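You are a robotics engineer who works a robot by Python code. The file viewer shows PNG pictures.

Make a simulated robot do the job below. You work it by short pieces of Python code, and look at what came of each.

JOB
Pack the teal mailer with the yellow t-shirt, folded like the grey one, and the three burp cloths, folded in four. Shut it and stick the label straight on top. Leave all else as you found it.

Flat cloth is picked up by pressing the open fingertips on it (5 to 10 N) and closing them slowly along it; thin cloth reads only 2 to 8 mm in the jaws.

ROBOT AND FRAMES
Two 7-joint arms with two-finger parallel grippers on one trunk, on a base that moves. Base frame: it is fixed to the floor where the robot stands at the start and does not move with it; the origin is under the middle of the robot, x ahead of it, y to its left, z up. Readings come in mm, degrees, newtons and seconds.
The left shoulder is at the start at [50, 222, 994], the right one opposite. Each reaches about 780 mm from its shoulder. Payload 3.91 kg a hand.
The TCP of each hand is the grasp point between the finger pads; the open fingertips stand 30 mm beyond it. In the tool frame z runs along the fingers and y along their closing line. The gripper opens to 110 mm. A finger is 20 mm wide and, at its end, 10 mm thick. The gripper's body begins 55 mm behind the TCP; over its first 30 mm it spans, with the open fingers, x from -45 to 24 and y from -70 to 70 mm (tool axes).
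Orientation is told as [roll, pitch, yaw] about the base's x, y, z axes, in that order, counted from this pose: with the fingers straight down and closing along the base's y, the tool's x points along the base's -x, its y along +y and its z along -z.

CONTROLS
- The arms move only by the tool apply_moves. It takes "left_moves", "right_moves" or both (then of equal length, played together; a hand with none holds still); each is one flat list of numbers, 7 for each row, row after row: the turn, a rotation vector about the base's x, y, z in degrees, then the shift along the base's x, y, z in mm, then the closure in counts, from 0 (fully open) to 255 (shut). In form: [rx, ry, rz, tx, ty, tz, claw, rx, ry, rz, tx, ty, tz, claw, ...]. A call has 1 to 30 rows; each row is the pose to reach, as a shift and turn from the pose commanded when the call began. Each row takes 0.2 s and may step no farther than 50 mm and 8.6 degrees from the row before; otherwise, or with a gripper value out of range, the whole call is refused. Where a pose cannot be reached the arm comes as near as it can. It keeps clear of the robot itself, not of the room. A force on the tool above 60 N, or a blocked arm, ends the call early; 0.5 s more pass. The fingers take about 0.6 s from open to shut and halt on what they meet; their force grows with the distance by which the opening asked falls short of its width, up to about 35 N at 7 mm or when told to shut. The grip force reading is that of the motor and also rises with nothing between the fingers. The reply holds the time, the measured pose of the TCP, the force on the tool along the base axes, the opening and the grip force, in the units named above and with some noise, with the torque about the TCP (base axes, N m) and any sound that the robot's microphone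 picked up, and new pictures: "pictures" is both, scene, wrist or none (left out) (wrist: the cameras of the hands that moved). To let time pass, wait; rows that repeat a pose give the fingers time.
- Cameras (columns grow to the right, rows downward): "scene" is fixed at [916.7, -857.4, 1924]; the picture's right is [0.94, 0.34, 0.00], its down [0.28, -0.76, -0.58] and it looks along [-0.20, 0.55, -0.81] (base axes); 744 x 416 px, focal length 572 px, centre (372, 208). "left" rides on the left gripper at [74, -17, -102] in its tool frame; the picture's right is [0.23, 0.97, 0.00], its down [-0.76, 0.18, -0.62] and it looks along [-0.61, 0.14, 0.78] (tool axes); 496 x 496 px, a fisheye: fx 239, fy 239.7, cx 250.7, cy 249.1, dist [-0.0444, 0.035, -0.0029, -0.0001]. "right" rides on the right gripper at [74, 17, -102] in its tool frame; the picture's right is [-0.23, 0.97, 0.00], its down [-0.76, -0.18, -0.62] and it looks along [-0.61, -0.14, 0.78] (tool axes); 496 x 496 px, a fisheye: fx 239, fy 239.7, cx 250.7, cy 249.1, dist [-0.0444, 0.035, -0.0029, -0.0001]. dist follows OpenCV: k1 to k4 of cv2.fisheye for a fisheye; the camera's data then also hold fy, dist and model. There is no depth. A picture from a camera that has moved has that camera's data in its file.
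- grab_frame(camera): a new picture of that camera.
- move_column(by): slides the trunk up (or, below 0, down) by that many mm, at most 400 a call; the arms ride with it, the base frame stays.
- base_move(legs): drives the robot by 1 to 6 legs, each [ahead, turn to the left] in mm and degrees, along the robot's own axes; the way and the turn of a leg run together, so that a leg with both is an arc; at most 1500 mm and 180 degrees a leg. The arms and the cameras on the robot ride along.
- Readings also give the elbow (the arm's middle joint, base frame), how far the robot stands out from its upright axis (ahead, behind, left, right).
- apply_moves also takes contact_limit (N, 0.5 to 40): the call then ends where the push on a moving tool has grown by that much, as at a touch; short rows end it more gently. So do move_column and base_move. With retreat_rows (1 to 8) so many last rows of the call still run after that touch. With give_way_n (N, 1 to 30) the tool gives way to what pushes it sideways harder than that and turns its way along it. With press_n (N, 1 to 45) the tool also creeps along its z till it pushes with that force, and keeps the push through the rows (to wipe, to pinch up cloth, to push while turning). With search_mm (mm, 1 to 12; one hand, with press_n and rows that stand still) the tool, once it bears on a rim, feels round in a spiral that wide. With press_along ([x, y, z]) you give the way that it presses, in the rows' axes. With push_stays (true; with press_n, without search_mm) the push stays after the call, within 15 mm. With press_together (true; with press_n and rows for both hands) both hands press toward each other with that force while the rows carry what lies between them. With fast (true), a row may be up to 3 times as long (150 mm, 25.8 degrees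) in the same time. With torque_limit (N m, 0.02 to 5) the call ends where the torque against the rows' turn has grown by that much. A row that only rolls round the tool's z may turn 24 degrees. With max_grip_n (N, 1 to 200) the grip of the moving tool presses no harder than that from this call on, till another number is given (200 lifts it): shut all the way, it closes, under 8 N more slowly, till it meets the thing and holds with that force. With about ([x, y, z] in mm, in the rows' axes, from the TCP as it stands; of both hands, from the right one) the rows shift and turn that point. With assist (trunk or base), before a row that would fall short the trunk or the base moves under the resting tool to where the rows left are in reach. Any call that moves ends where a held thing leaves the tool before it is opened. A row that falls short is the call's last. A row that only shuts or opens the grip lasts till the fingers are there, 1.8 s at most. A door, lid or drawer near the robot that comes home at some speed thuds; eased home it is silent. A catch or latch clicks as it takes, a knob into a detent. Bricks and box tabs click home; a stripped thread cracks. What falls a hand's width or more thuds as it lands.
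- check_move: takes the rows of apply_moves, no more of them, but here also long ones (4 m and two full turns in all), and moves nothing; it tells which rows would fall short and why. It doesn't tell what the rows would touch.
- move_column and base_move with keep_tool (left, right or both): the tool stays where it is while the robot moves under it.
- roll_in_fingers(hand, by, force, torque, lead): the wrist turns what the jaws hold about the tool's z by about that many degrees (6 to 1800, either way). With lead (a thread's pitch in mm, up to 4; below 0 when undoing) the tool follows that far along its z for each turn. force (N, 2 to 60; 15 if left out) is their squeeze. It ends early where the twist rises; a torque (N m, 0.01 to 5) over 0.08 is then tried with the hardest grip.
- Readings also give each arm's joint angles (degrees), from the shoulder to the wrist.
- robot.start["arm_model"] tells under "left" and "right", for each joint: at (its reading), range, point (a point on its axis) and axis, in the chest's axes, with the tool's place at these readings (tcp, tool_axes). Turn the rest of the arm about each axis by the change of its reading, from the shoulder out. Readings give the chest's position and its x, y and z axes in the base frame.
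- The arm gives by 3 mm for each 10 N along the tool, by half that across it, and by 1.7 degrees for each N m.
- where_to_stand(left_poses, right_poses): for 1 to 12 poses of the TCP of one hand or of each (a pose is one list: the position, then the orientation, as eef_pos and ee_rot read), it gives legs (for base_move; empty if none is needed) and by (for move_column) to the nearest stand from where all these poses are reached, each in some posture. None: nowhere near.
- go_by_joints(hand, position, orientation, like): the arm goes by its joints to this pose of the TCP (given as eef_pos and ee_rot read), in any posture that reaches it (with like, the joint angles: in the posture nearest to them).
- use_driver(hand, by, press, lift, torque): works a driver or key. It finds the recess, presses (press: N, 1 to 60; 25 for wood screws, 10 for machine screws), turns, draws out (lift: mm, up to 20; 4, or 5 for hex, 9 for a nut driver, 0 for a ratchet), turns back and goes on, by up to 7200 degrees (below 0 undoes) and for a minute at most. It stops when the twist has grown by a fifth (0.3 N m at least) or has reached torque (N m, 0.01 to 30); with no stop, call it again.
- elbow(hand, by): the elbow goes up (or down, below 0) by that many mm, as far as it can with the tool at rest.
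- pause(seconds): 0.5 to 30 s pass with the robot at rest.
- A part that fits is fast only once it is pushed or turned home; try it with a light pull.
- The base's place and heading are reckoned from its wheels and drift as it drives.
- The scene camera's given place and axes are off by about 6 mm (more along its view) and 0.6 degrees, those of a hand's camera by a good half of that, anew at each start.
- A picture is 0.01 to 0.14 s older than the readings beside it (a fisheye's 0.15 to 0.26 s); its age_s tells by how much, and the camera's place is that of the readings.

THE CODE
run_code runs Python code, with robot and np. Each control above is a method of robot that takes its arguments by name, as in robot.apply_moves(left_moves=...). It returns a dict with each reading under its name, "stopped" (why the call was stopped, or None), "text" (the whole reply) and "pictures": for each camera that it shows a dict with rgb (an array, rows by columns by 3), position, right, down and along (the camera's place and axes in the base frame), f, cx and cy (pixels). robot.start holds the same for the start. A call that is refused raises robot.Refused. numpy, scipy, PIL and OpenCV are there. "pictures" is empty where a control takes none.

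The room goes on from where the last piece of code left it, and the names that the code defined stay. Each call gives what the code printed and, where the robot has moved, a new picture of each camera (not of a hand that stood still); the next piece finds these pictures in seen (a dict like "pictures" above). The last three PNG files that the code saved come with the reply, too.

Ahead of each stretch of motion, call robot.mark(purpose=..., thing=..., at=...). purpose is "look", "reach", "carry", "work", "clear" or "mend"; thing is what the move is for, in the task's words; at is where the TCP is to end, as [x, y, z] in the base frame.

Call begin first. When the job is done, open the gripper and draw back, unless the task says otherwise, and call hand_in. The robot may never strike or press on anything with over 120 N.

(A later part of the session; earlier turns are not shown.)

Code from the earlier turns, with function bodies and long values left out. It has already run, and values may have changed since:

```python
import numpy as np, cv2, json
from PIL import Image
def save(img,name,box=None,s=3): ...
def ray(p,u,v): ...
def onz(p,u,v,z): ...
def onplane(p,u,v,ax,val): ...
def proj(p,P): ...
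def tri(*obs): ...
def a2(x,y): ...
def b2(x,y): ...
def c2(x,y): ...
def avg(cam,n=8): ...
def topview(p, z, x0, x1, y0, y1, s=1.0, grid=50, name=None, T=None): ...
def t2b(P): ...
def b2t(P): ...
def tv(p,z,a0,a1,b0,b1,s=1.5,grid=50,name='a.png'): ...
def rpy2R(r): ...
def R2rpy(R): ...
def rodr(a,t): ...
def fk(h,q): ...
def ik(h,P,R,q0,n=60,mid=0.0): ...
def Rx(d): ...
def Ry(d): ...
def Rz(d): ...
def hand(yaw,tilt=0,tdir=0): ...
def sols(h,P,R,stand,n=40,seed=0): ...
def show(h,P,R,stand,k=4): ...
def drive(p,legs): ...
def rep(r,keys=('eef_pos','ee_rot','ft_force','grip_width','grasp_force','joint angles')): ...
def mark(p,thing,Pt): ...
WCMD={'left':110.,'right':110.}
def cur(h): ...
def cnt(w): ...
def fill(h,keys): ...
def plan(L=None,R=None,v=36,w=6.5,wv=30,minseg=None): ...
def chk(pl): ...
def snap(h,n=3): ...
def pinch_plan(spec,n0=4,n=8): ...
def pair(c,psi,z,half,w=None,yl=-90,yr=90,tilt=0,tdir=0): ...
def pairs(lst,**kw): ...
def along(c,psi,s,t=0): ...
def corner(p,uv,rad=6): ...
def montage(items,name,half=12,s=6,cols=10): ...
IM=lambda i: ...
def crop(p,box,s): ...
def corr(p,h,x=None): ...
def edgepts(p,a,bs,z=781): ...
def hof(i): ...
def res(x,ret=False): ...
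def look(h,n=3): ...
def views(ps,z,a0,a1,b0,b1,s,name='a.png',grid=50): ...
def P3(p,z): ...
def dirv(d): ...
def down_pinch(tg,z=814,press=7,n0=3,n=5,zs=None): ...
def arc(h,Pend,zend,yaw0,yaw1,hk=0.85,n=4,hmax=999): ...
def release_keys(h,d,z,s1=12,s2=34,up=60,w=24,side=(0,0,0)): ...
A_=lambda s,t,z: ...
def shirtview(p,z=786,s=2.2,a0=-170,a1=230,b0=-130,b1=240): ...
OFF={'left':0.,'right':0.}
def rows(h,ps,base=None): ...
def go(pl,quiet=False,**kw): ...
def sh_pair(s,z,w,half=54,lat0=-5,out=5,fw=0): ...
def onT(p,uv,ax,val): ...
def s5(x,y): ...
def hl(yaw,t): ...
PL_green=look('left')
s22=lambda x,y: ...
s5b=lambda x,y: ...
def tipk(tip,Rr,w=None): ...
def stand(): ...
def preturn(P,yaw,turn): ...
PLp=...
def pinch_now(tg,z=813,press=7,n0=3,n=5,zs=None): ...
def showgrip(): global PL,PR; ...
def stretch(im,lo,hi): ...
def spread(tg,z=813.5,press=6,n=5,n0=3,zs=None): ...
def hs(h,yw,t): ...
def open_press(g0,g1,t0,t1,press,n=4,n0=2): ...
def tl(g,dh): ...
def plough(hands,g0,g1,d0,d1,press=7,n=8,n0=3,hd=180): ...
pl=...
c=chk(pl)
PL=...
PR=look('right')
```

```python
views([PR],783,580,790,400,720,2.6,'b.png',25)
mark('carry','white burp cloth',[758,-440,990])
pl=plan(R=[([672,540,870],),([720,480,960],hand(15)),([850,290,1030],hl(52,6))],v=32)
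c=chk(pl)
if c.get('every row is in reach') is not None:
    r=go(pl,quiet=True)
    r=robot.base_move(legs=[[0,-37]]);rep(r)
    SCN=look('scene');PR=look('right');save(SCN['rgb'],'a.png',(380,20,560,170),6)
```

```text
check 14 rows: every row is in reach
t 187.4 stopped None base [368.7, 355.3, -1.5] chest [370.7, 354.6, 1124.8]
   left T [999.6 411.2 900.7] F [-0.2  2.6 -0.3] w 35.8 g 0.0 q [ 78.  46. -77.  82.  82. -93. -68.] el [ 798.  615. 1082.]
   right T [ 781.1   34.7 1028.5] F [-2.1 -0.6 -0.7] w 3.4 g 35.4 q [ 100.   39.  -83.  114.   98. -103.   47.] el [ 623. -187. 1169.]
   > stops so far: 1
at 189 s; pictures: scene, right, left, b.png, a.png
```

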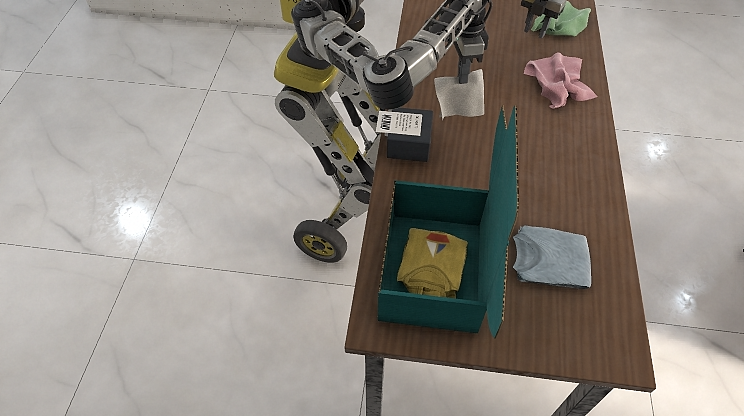

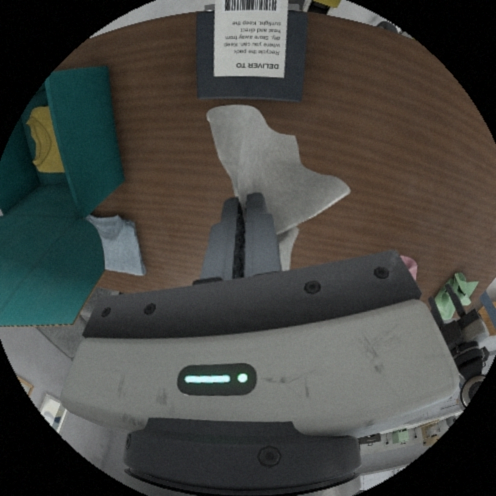

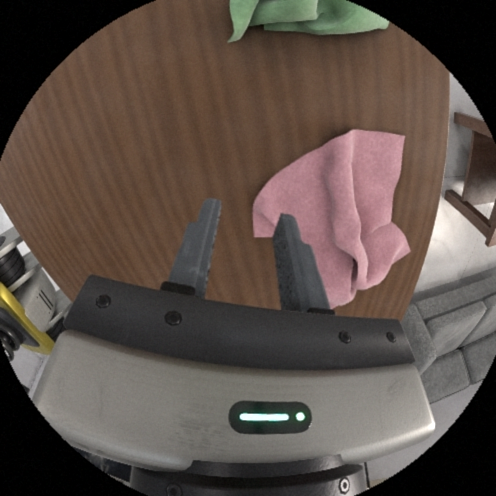

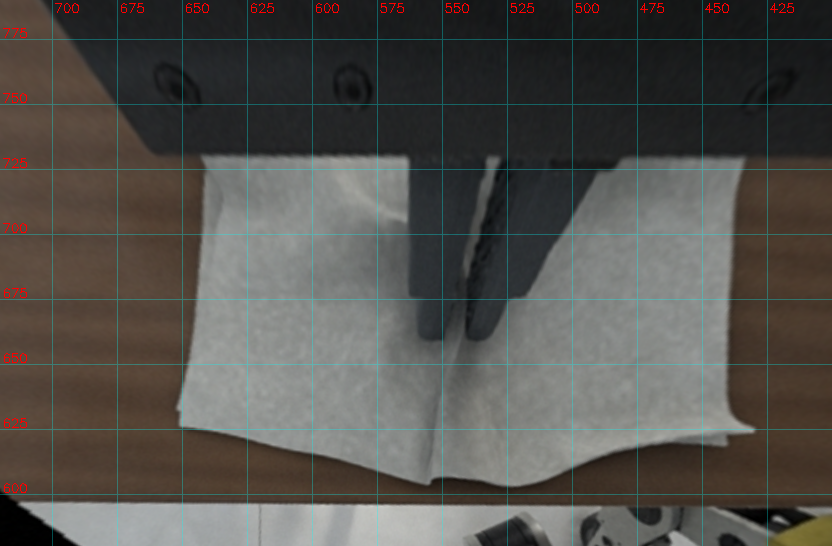

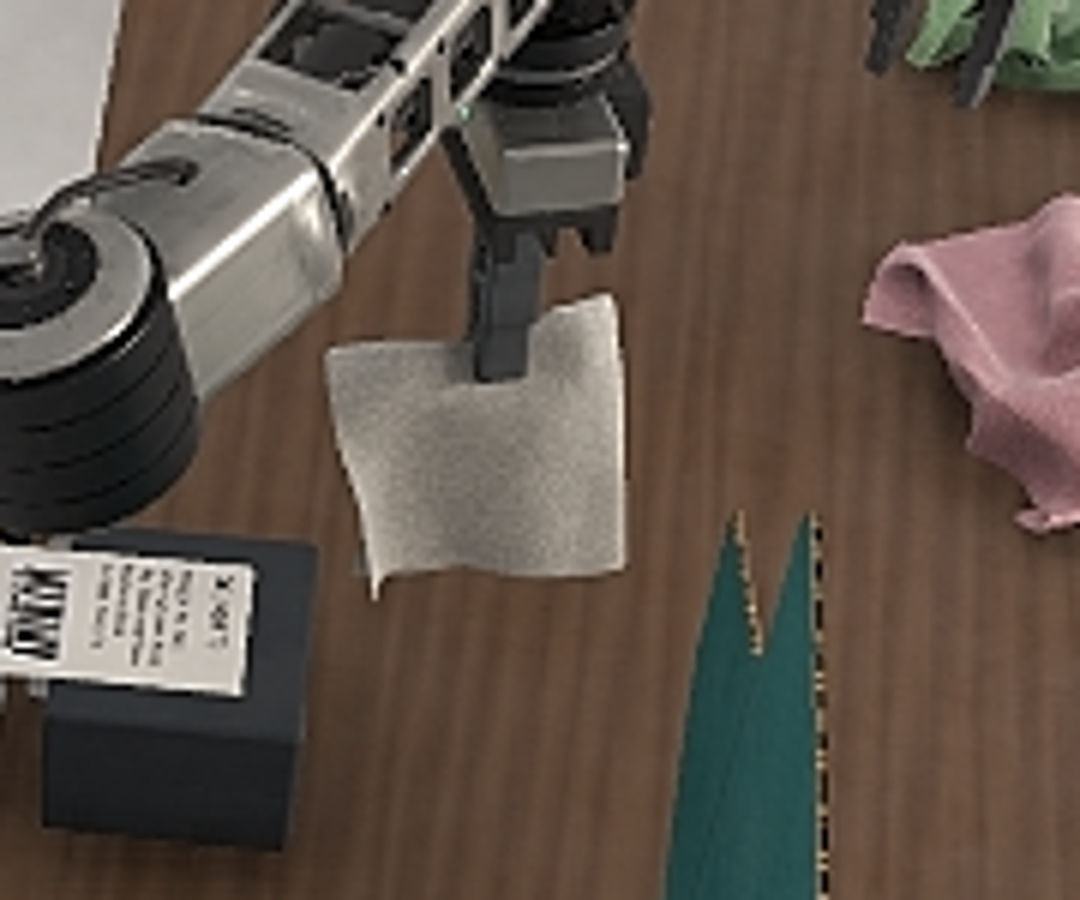

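```python
PR=look('right',8);PL=look('left',4);PL_pink2=PL
Image.fromarray(stretch(crop(PR,(190,85,370,285),6),30,190)).save('a.png')
o=cur('right')[0]
for n,uv in dict(flare=(350,190),bot=(295,136),near=(208,115),near2=(250,106),far=(298,230)).items():
    print(n,[onT(PR,uv,2,z).tolist() for z in(900,930,960,1000)])
```

```text
flare [[806.1, 131.5, 900.0], [792.7, 120.3, 930.0], [779.4, 109.1, 960.0], [761.6, 94.1, 1000.0]]
bot [[755.3, 65.1, 900.0], [748.6, 62.6, 930.0], [741.9, 60.0, 960.0], [732.9, 56.6, 1000.0]]
near [[737.5, -19.2, 900.0], [733.1, -10.8, 930.0], [728.7, -2.3, 960.0], [722.8, 8.9, 1000.0]]
near2 [[728.3, 21.2, 900.0], [725.1, 24.4, 930.0], [721.9, 27.6, 960.0], [717.6, 31.8, 1000.0]]
far [[866.0, 81.4, 900.0], [844.8, 76.7, 930.0], [823.6, 72.0, 960.0], [795.4, 65.8, 1000.0]]
at 189 s; pictures: a.png
```

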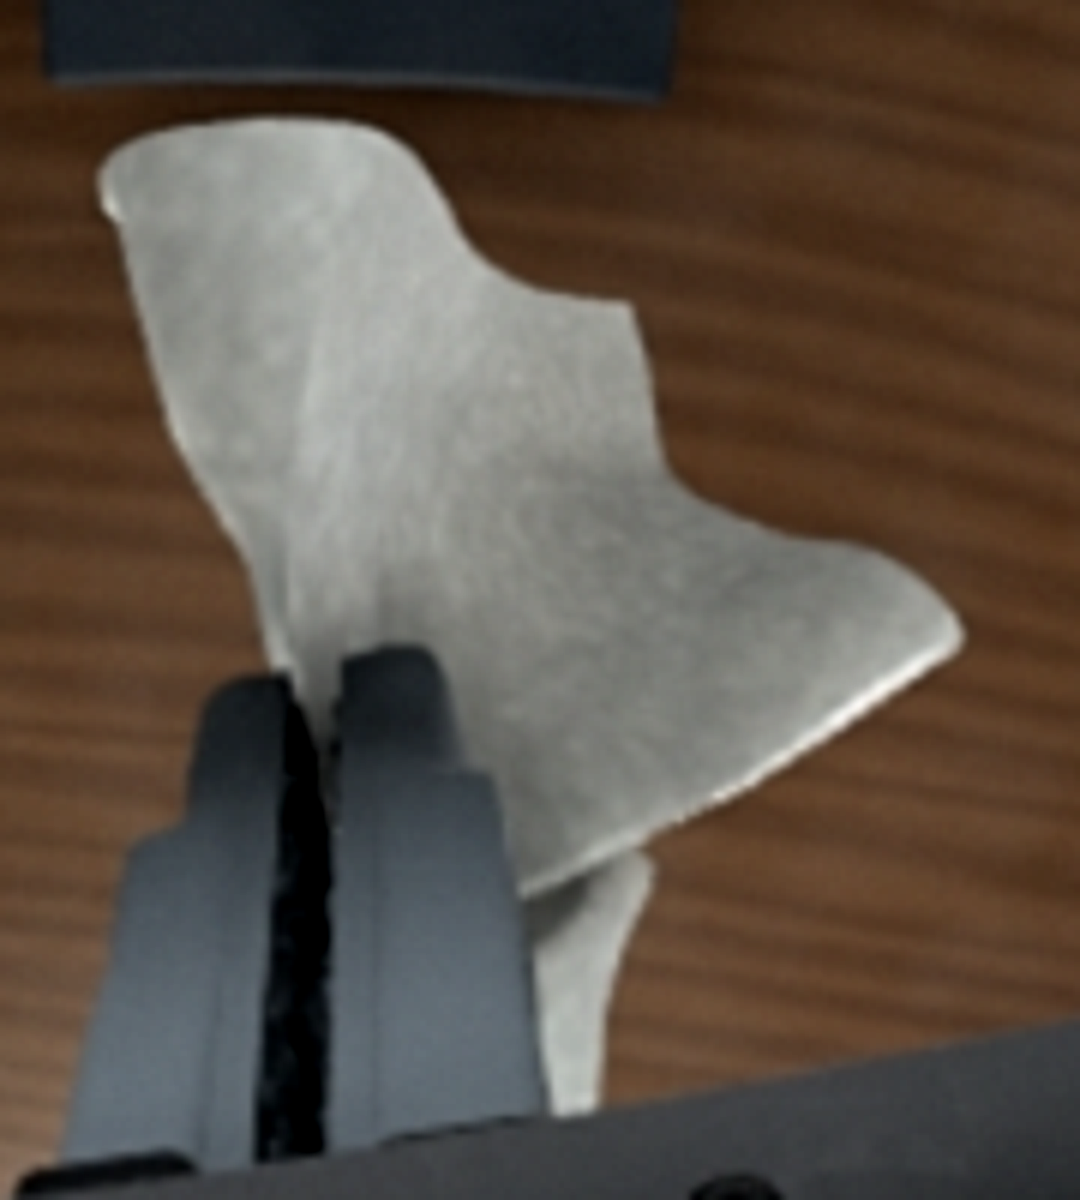

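```python
pl=plan(R=[([770,-150,1058],hl(5,6)),tipk([756,-305,1020],hl(0,3)),tipk([755,-314,935],hl(0,0))],v=28)
c=chk(pl)
if c.get('every row is in reach') is not None:
    r=go(pl,quiet=True);SCN=look('scene');PR=look('right');save(SCN['rgb'],'a.png',(350,120,560,350),4)
    pl=plan(R=[tipk([755,-320,908],hl(0,-3)),tipk([755,-345,880],hl(0,-6)),tipk([755,-382,846],hl(0,-4)),tipk([755,-411,820],hl(0,0))],v=13,w=3)
    c=chk(pl)
    if c.get('every row is in reach') is not None:
        r=go(pl);SCN=look('scene');PR=look('right');save(SCN['rgb'],'b.png',(350,120,560,350),4);save(stretch(PR['rgb'],0,200),'c.png',(80,60,440,330),3.5)
```

```text
check 17 rows: every row is in reach
check 13 rows: every row is in reach
t 197.7 stopped None base [368.7, 355.3, -1.5] chest [370.7, 354.5, 1125.1]
   left T [999.5 410.5 900.7] F [-0.2  1.8  0.6] w 35.8 g 0.1 q [ 78.  46. -77.  82.  82. -93. -68.] el [ 799.  613. 1082.]
   right T [ 755.5 -410.9  850.5] F [-1.1 -0.2  1.6] w 3.4 g 35.0 q [ 79.  61. -91.  43.  94. -79. -32.] el [ 526. -243. 1094.]
   > right joints allow a turn about the tool's z of: [200.0, -140.0] | stops so far: 1
at 198 s; pictures: scene, right, a.png, b.png, c.png
```

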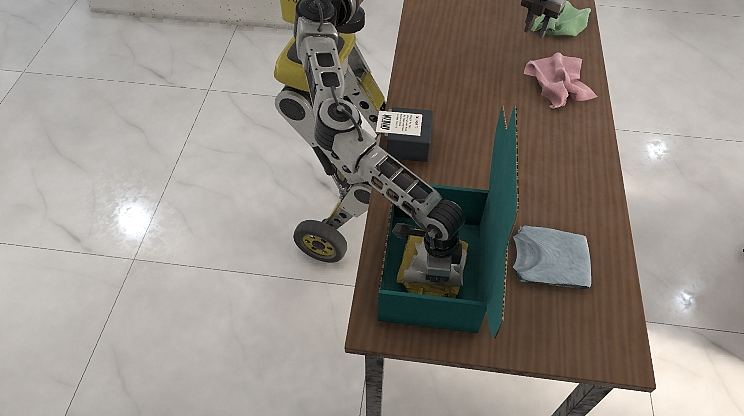

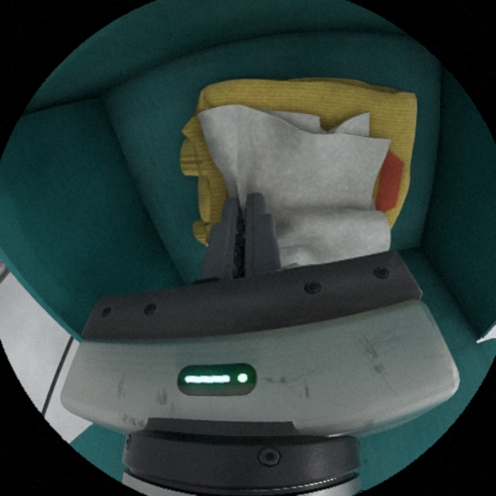

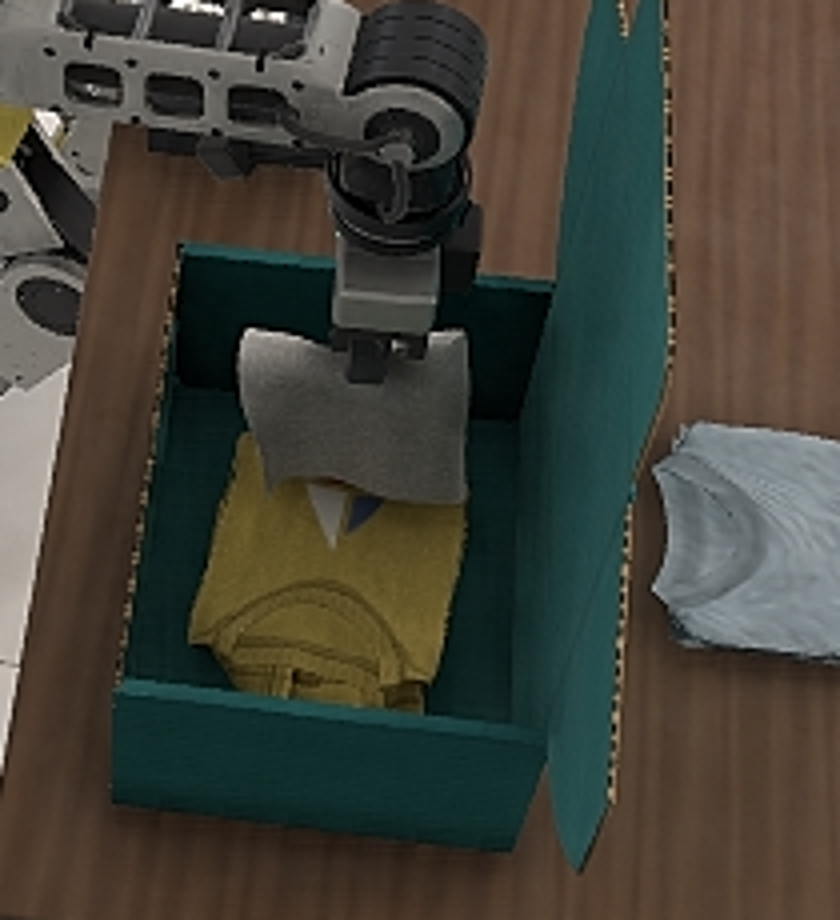

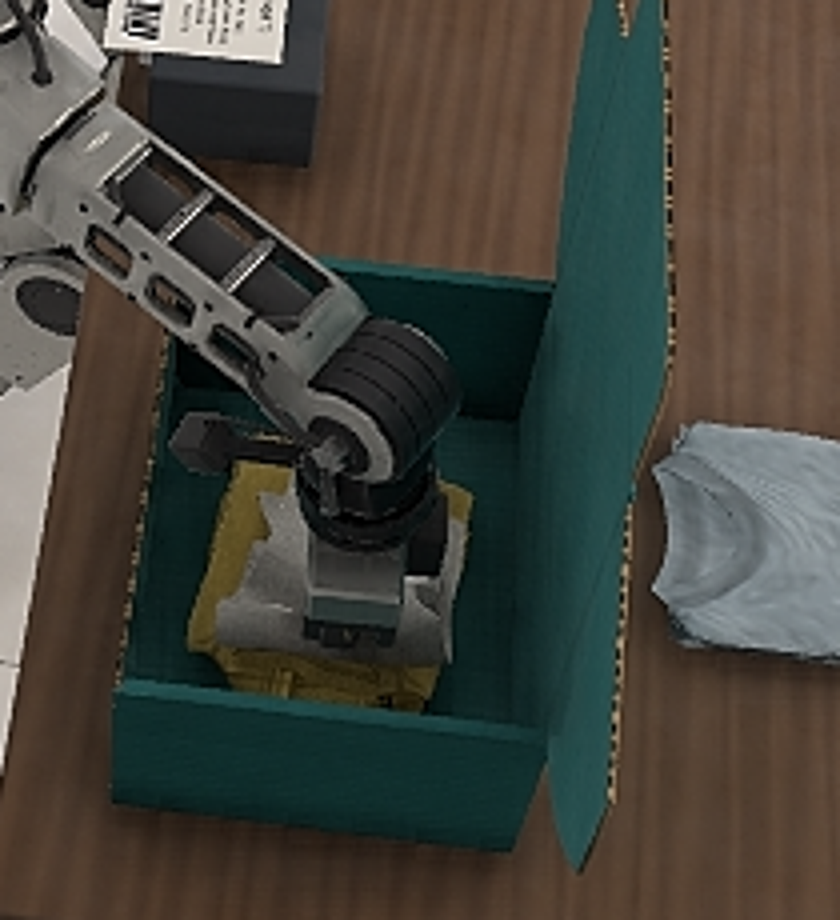

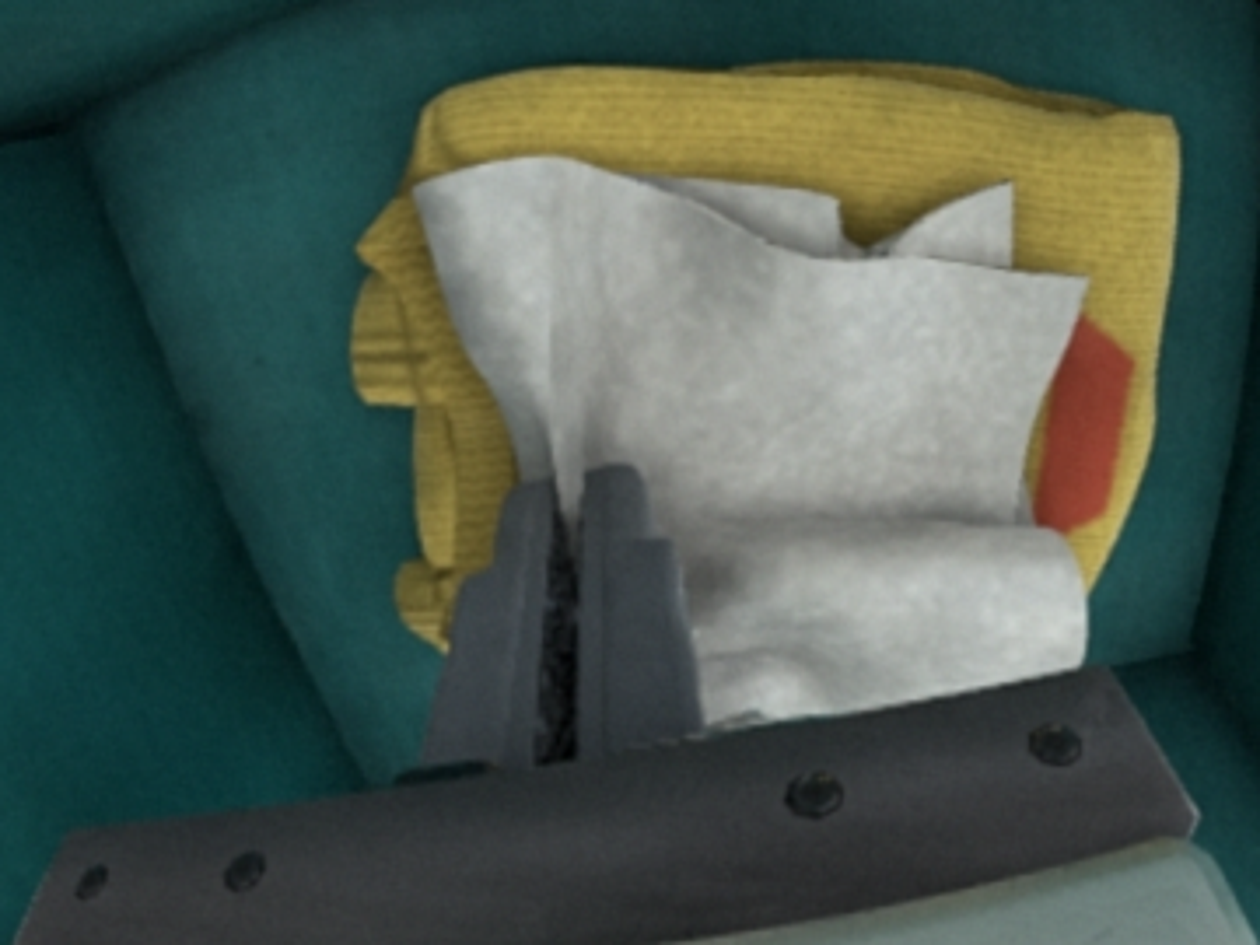

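```python
pl=plan(R=[tipk([755,-417,814],hl(0,2)),tipk([755,-428,812],hl(0,9),24),tipk([755,-446,816],hl(0,22),24),tipk([755,-425,880],hl(0,14),28),tipk([757,-385,935],hl(0,6),28)],v=20,w=5,wv=9)
c=chk(pl)
if c.get('every row is in reach') is not None:
    mark('clear','white burp cloth',[757,-382,965])
    r=go(pl);PR=look('right',5);SCN=look('scene',5);save(SCN['rgb'],'a.png',(370,190,500,320),8);Image.fromarray(stretch(tv(PR,812,630,880,-520,-220,4,25,None),0,190)).save('b.png')
```

```text
check 14 rows: every row is in reach
t 201.1 stopped None base [368.7, 355.3, -1.5] chest [370.8, 354.5, 1122.9]
   left T [999.5 410.5 900.7] F [-0.4  2.5  0.4] w 35.8 g 0.1 q [ 78.  46. -77.  83.  82. -93. -68.] el [ 799.  613. 1081.]
   right T [ 757.2 -382.   965.2] F [-1.1 -0.2 -0.5] w 27.7 g 0.0 q [ 99.  68. -97.  64.  86. -91. -18.] el [ 491. -254. 1140.]
   > right joints allow a turn about the tool's z of: [190.0, -150.0] | stops so far: 1
at 201 s; pictures: scene, right, a.png, b.png
```

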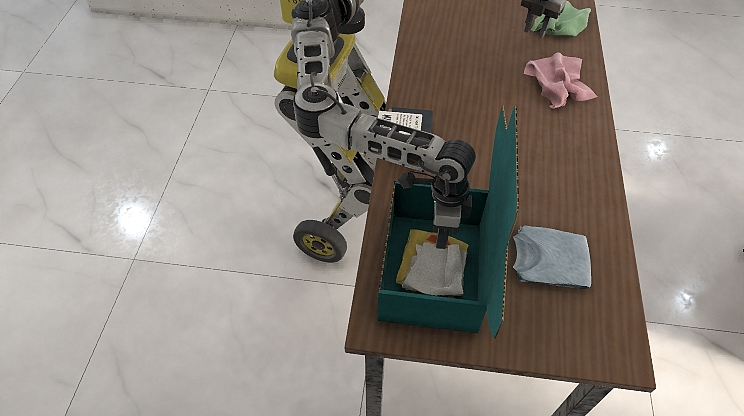

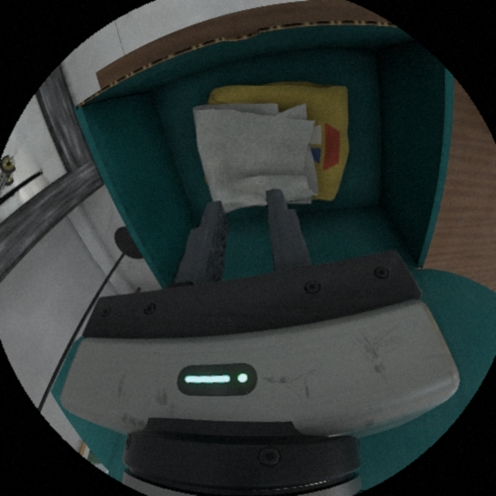

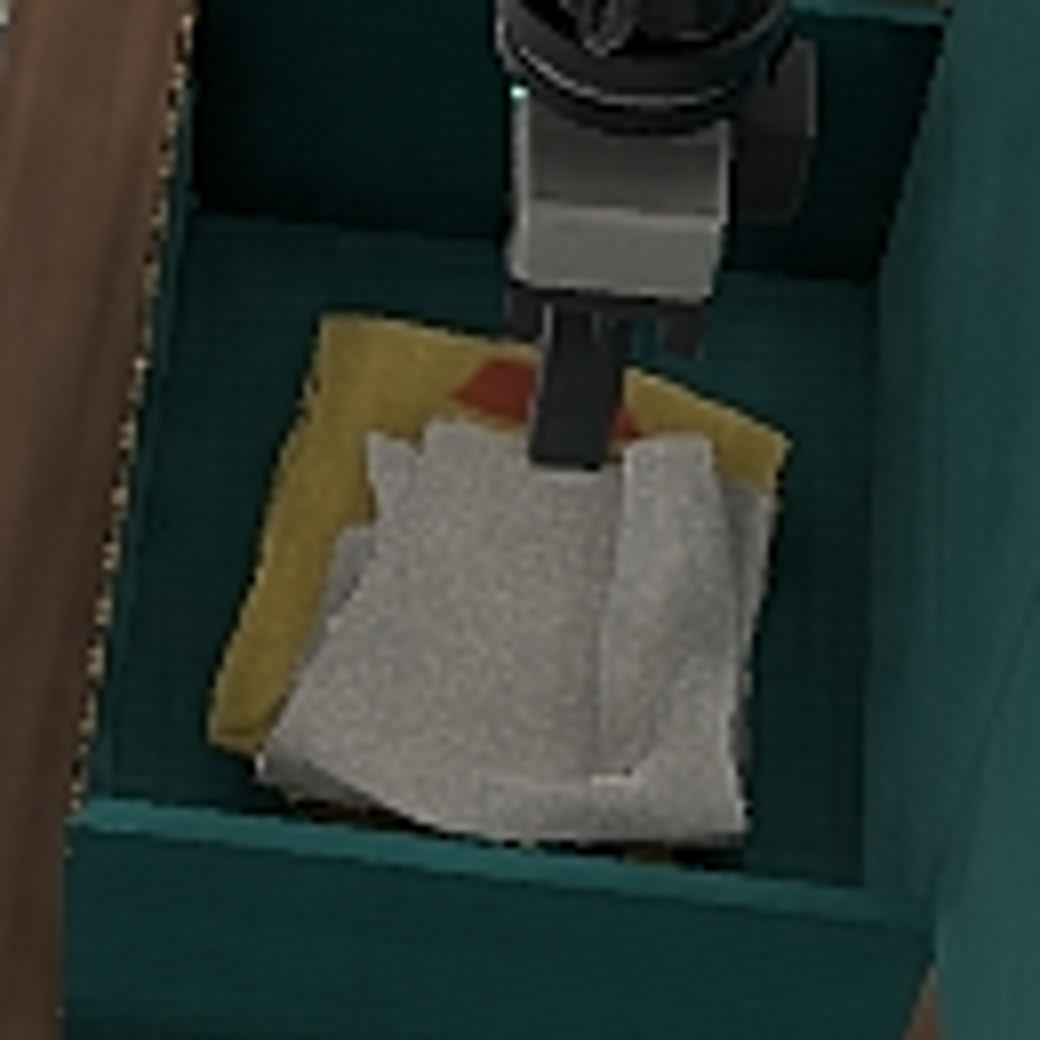

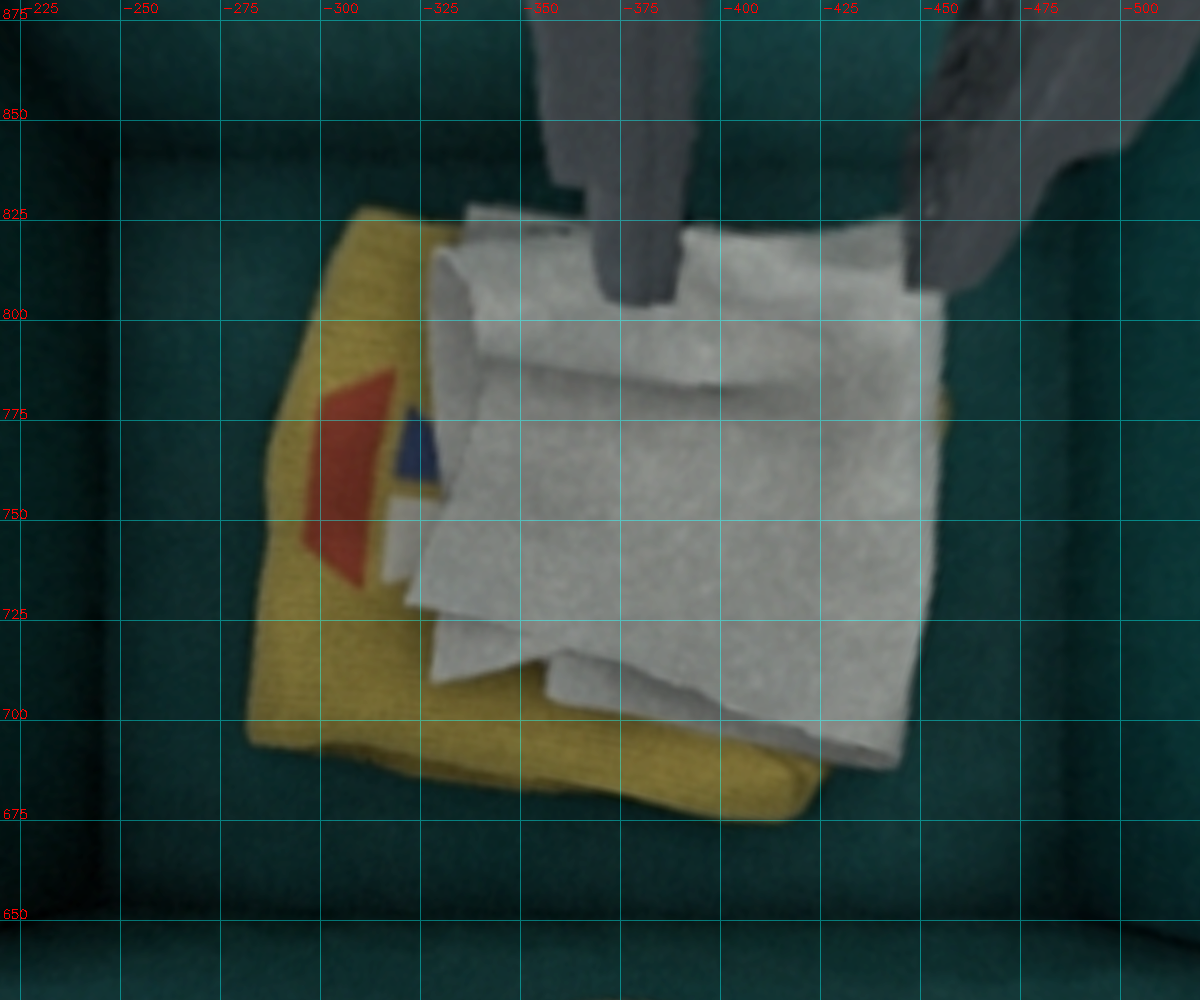

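```python
def uvT(p,P): return tuple(proj(p,t2b(P)))
s8=lambda x,y:(370+x/8-.5,190+y/8-.5)
for n,P,q in[('corner top',[729,-322,812],(432,420)),('corner3',[709,-328,812],(370,432)),('loop near',[790,-338,812],(628,445)),('loop far',[815,-331,812],(708,440)),('fold near',[688,-444,812],(258,765)),('far bottom',[829,-337,812],(775,495)),('shirt',[694,-282,812],(325,318))]:
    X,e=tri((PR,*uvT(PR,P)),(SCN,*s8(*q)));print(n,b2t(X).round(),e)
```

```text
corner top [ 730. -322.  821.] [2.3, 2.3]
corner3 [ 711. -328.  821.] [3.2, 3.2]
loop near [ 783. -338.  839.] [4.0, 4.0]
loop far [ 806. -331.  836.] [3.4, 3.4]
fold near [ 691. -440.  824.] [2.6, 2.6]
far bottom [ 828. -336.  820.] [2.9, 2.9]
shirt [ 696. -280.  805.] [2.2, 2.2]
at 201 s; pictures: none, as the robot has not moved
```

```python
Rt=hand(0,12,0)
pl=plan(R=[tipk([778,-372,860],Rt,40),tipk([786,-372,832],Rt),tipk([803,-372,817],Rt),tipk([806,-372,812],Rt),tipk([800,-372,845],Rt),tipk([765,-340,935],hand(0,5,0),40)],v=22,minseg=[1,1.5,1.5,1,1,1])
c=chk(pl)
if c.get('every row is in reach') is not None:
    mark('work','white burp cloth',[800,-372,841])
    r=go(pl);PR=look('right',5);SCN=look('scene',5);save(SCN['rgb'],'a.png',(370,190,500,320),8);Image.fromarray(stretch(tv(PR,820,630,880,-520,-220,4,25,None),0,190)).save('b.png')
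    views([PL_pink2,PLp],783,940,1230,160,480,2.6,'c.png',25)
```

```text
check 15 rows: every row is in reach
t 204.5 stopped None base [368.7, 355.3, -1.5] chest [370.8, 354.4, 1124.9]
   left T [999.6 410.4 900.8] F [-0.2  2.4  1. ] w 35.8 g 0.0 q [ 78.  46. -77.  82.  82. -93. -68.] el [ 799.  613. 1082.]
   right T [ 761.7 -340.3  964.7] F [-1.2 -1.1  0.1] w 38.6 g 0.0 q [ 96.  73. -93.  74.  92. -89. -12.] el [ 470. -257. 1136.]
   > right joints allow a turn about the tool's z of: [180.0, -160.0] | stops so far: 1
at 204 s; pictures: scene, right, a.png, b.png, c.png
```

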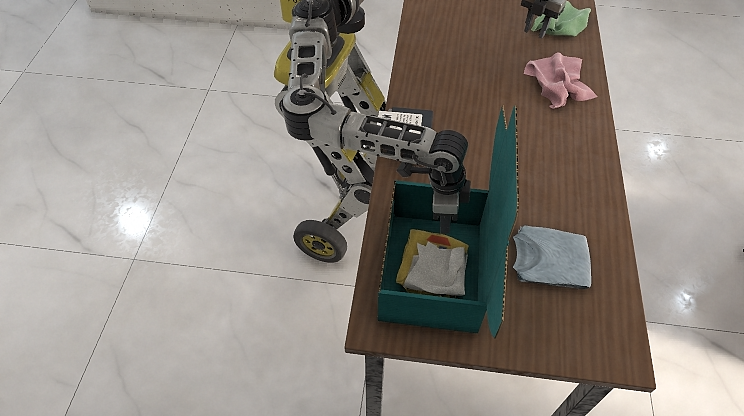

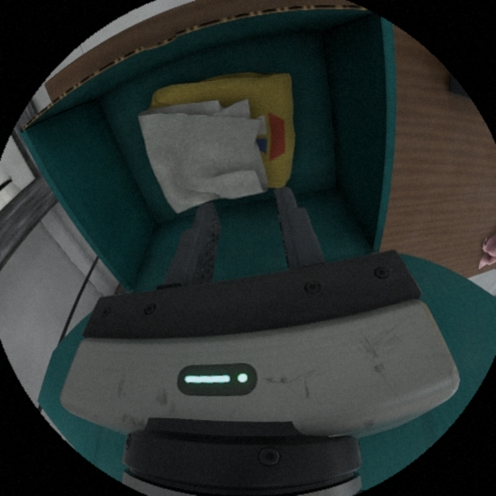

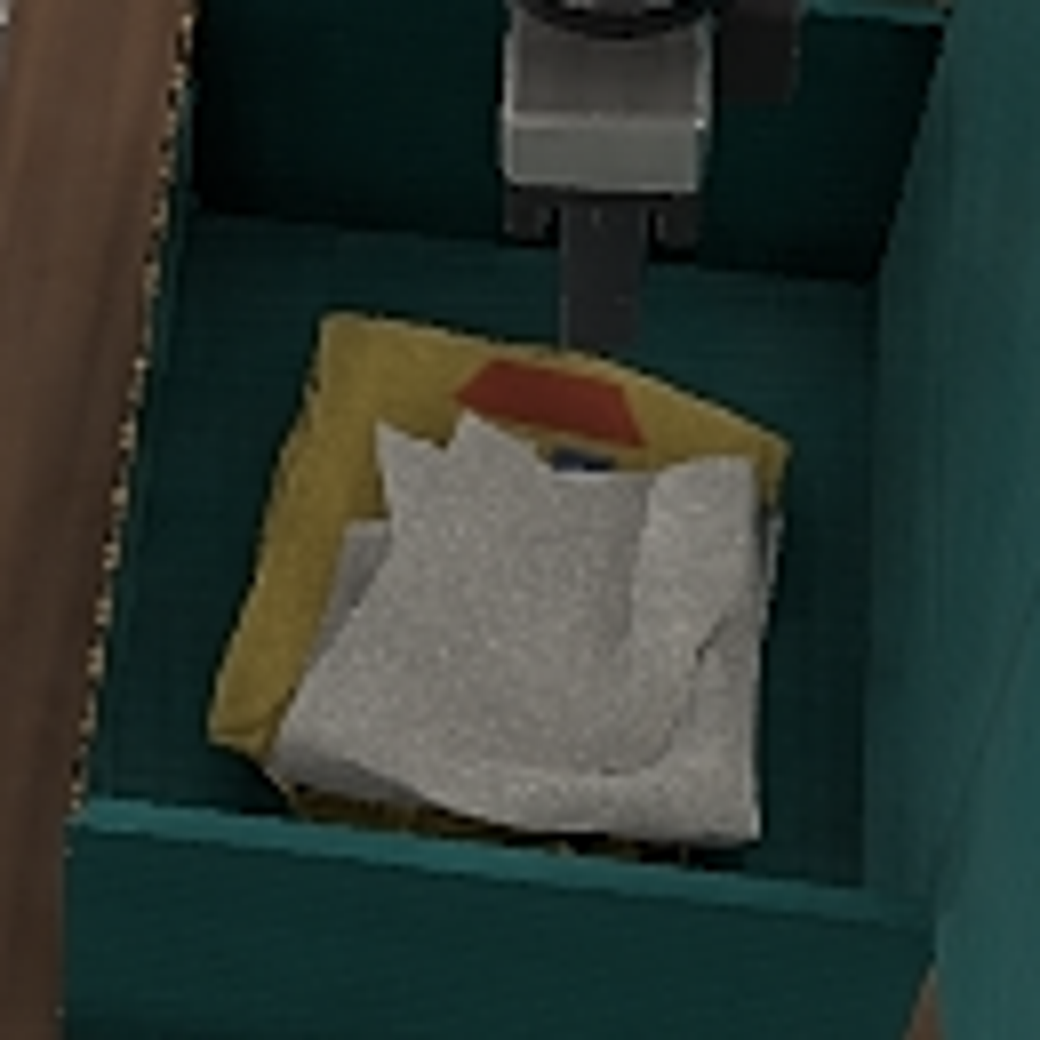

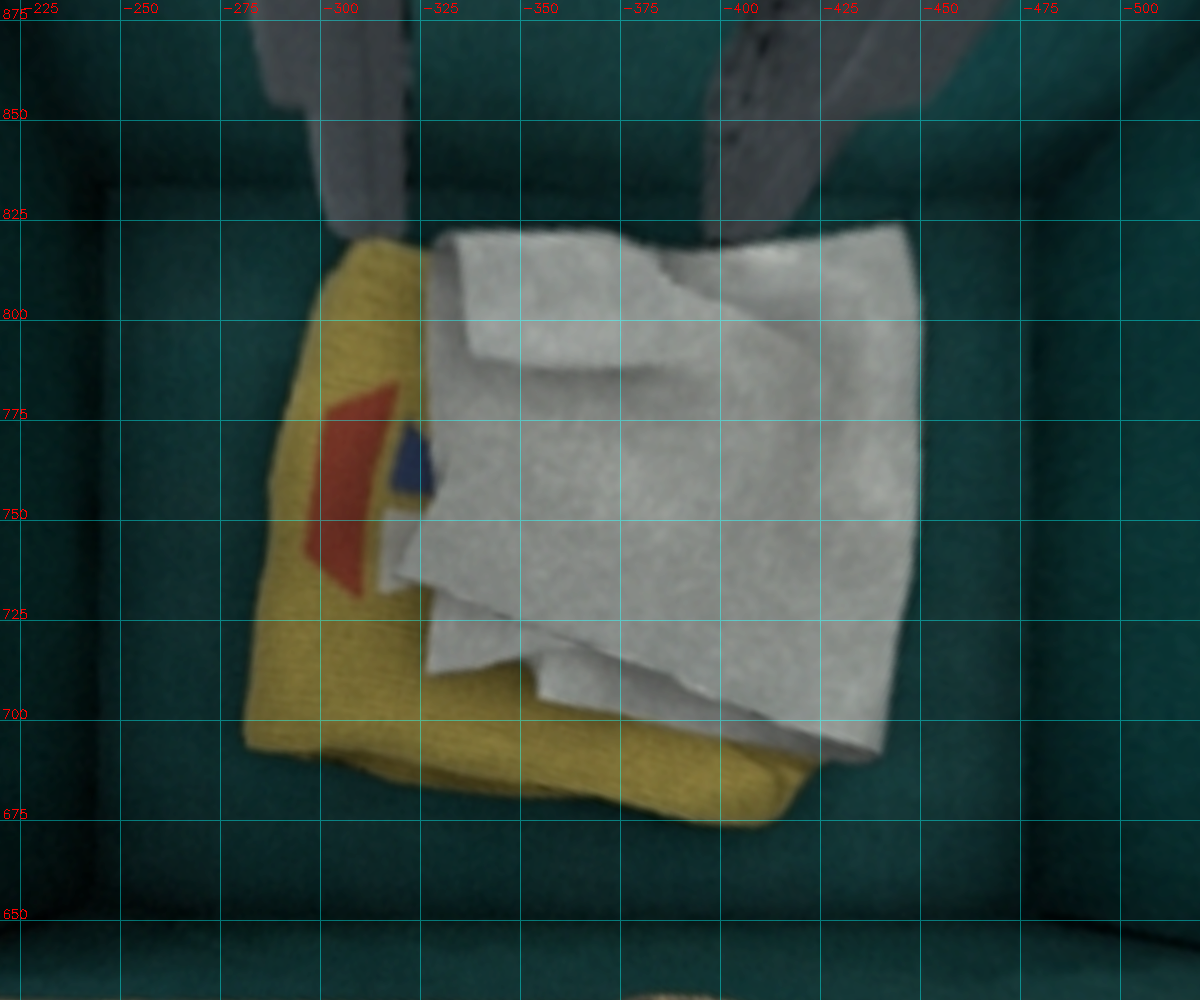

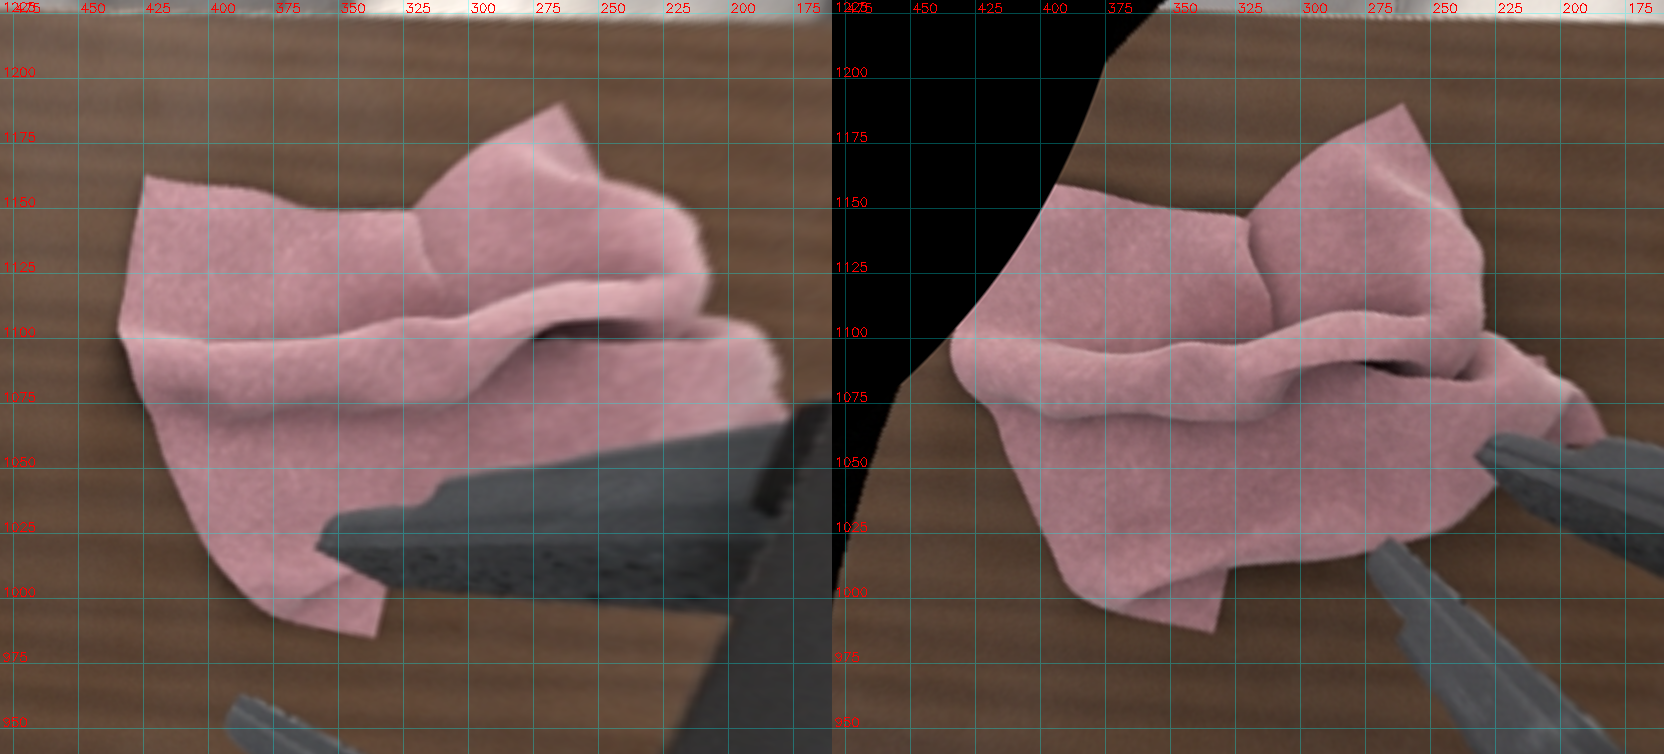

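```python
print(OFF,WCMD,stand())
S=look('scene');PL=look('left');PR=look('right')
save(S['rgb'],'a.png',s=2)
save(PL['rgb'],'b.png',s=2)
```

```text
{'left': 0.0, 'right': 0.0} {'left': np.float64(36.0), 'right': np.float64(40.0)} [436.58141112 267.53401926 -13.94      ]
at 204 s; pictures: a.png, b.png
```

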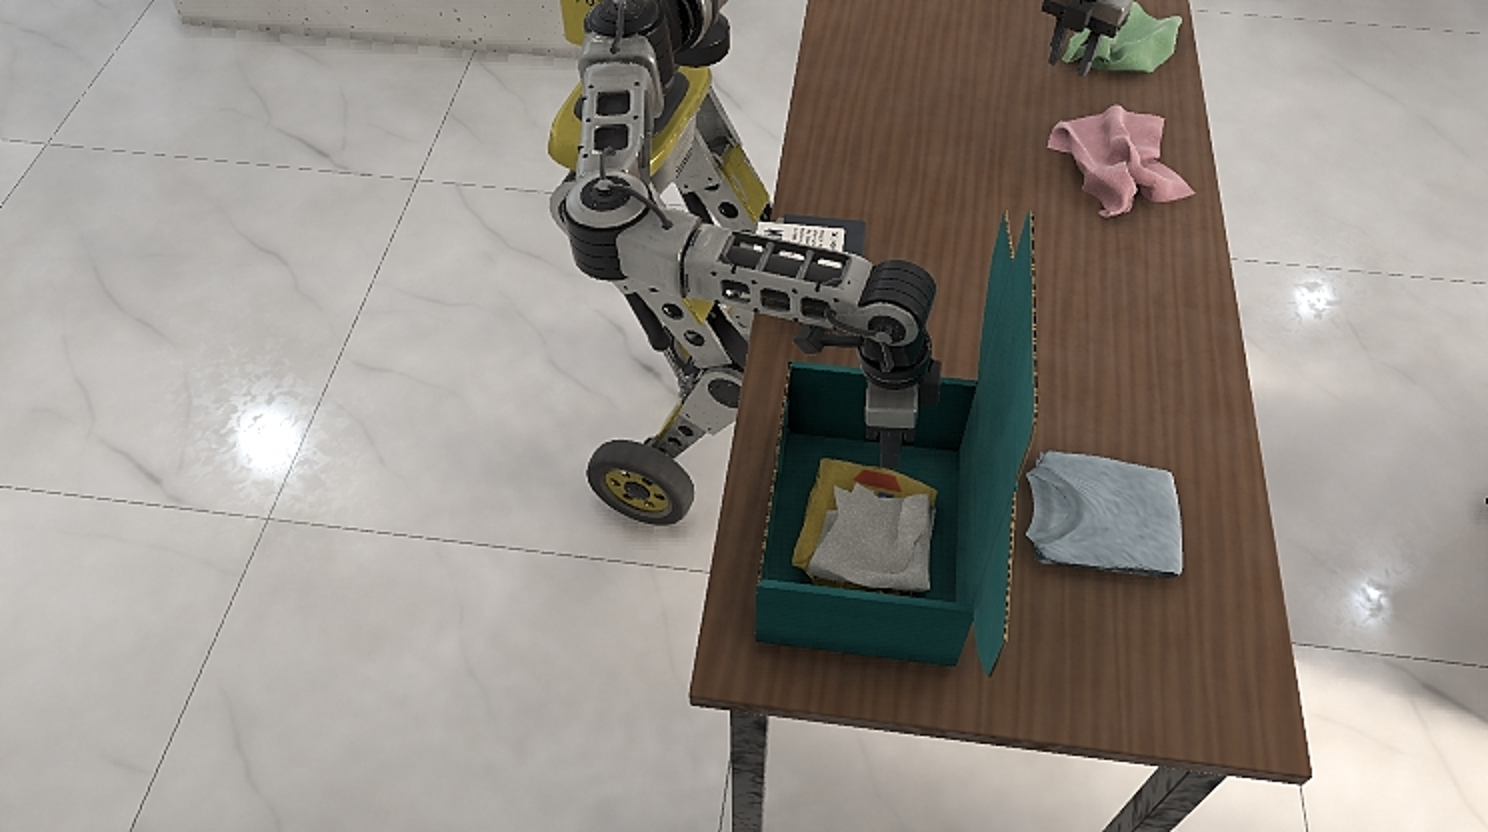

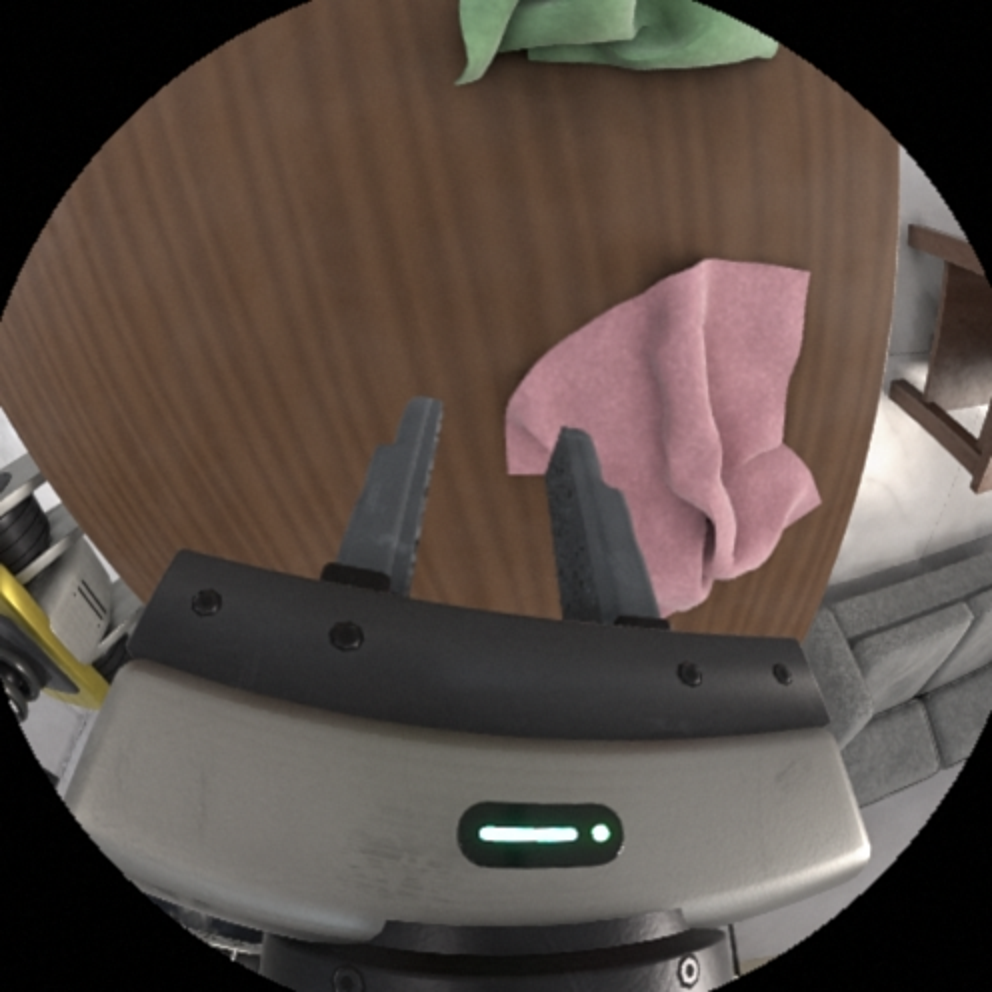

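```python
views([S,PL,PL_pink2,PLp],785,940,1230,170,460,1.7,'a.png')
save(S['rgb'],'b.png',box=(505,0,615,120),s=8)
Image.fromarray(np.hstack([crop(PL,(230,110,430,330),4)])).save('c.png')
for k in (PL,PL_pink2,PLp,PL_green): print(b2t(k['position']).round())
```

```text
[1020.  484.  997.]
[1020.  484.  997.]
[1096.  340.  981.]
[1005.  554. 1001.]
at 204 s; pictures: a.png, b.png, c.png
```

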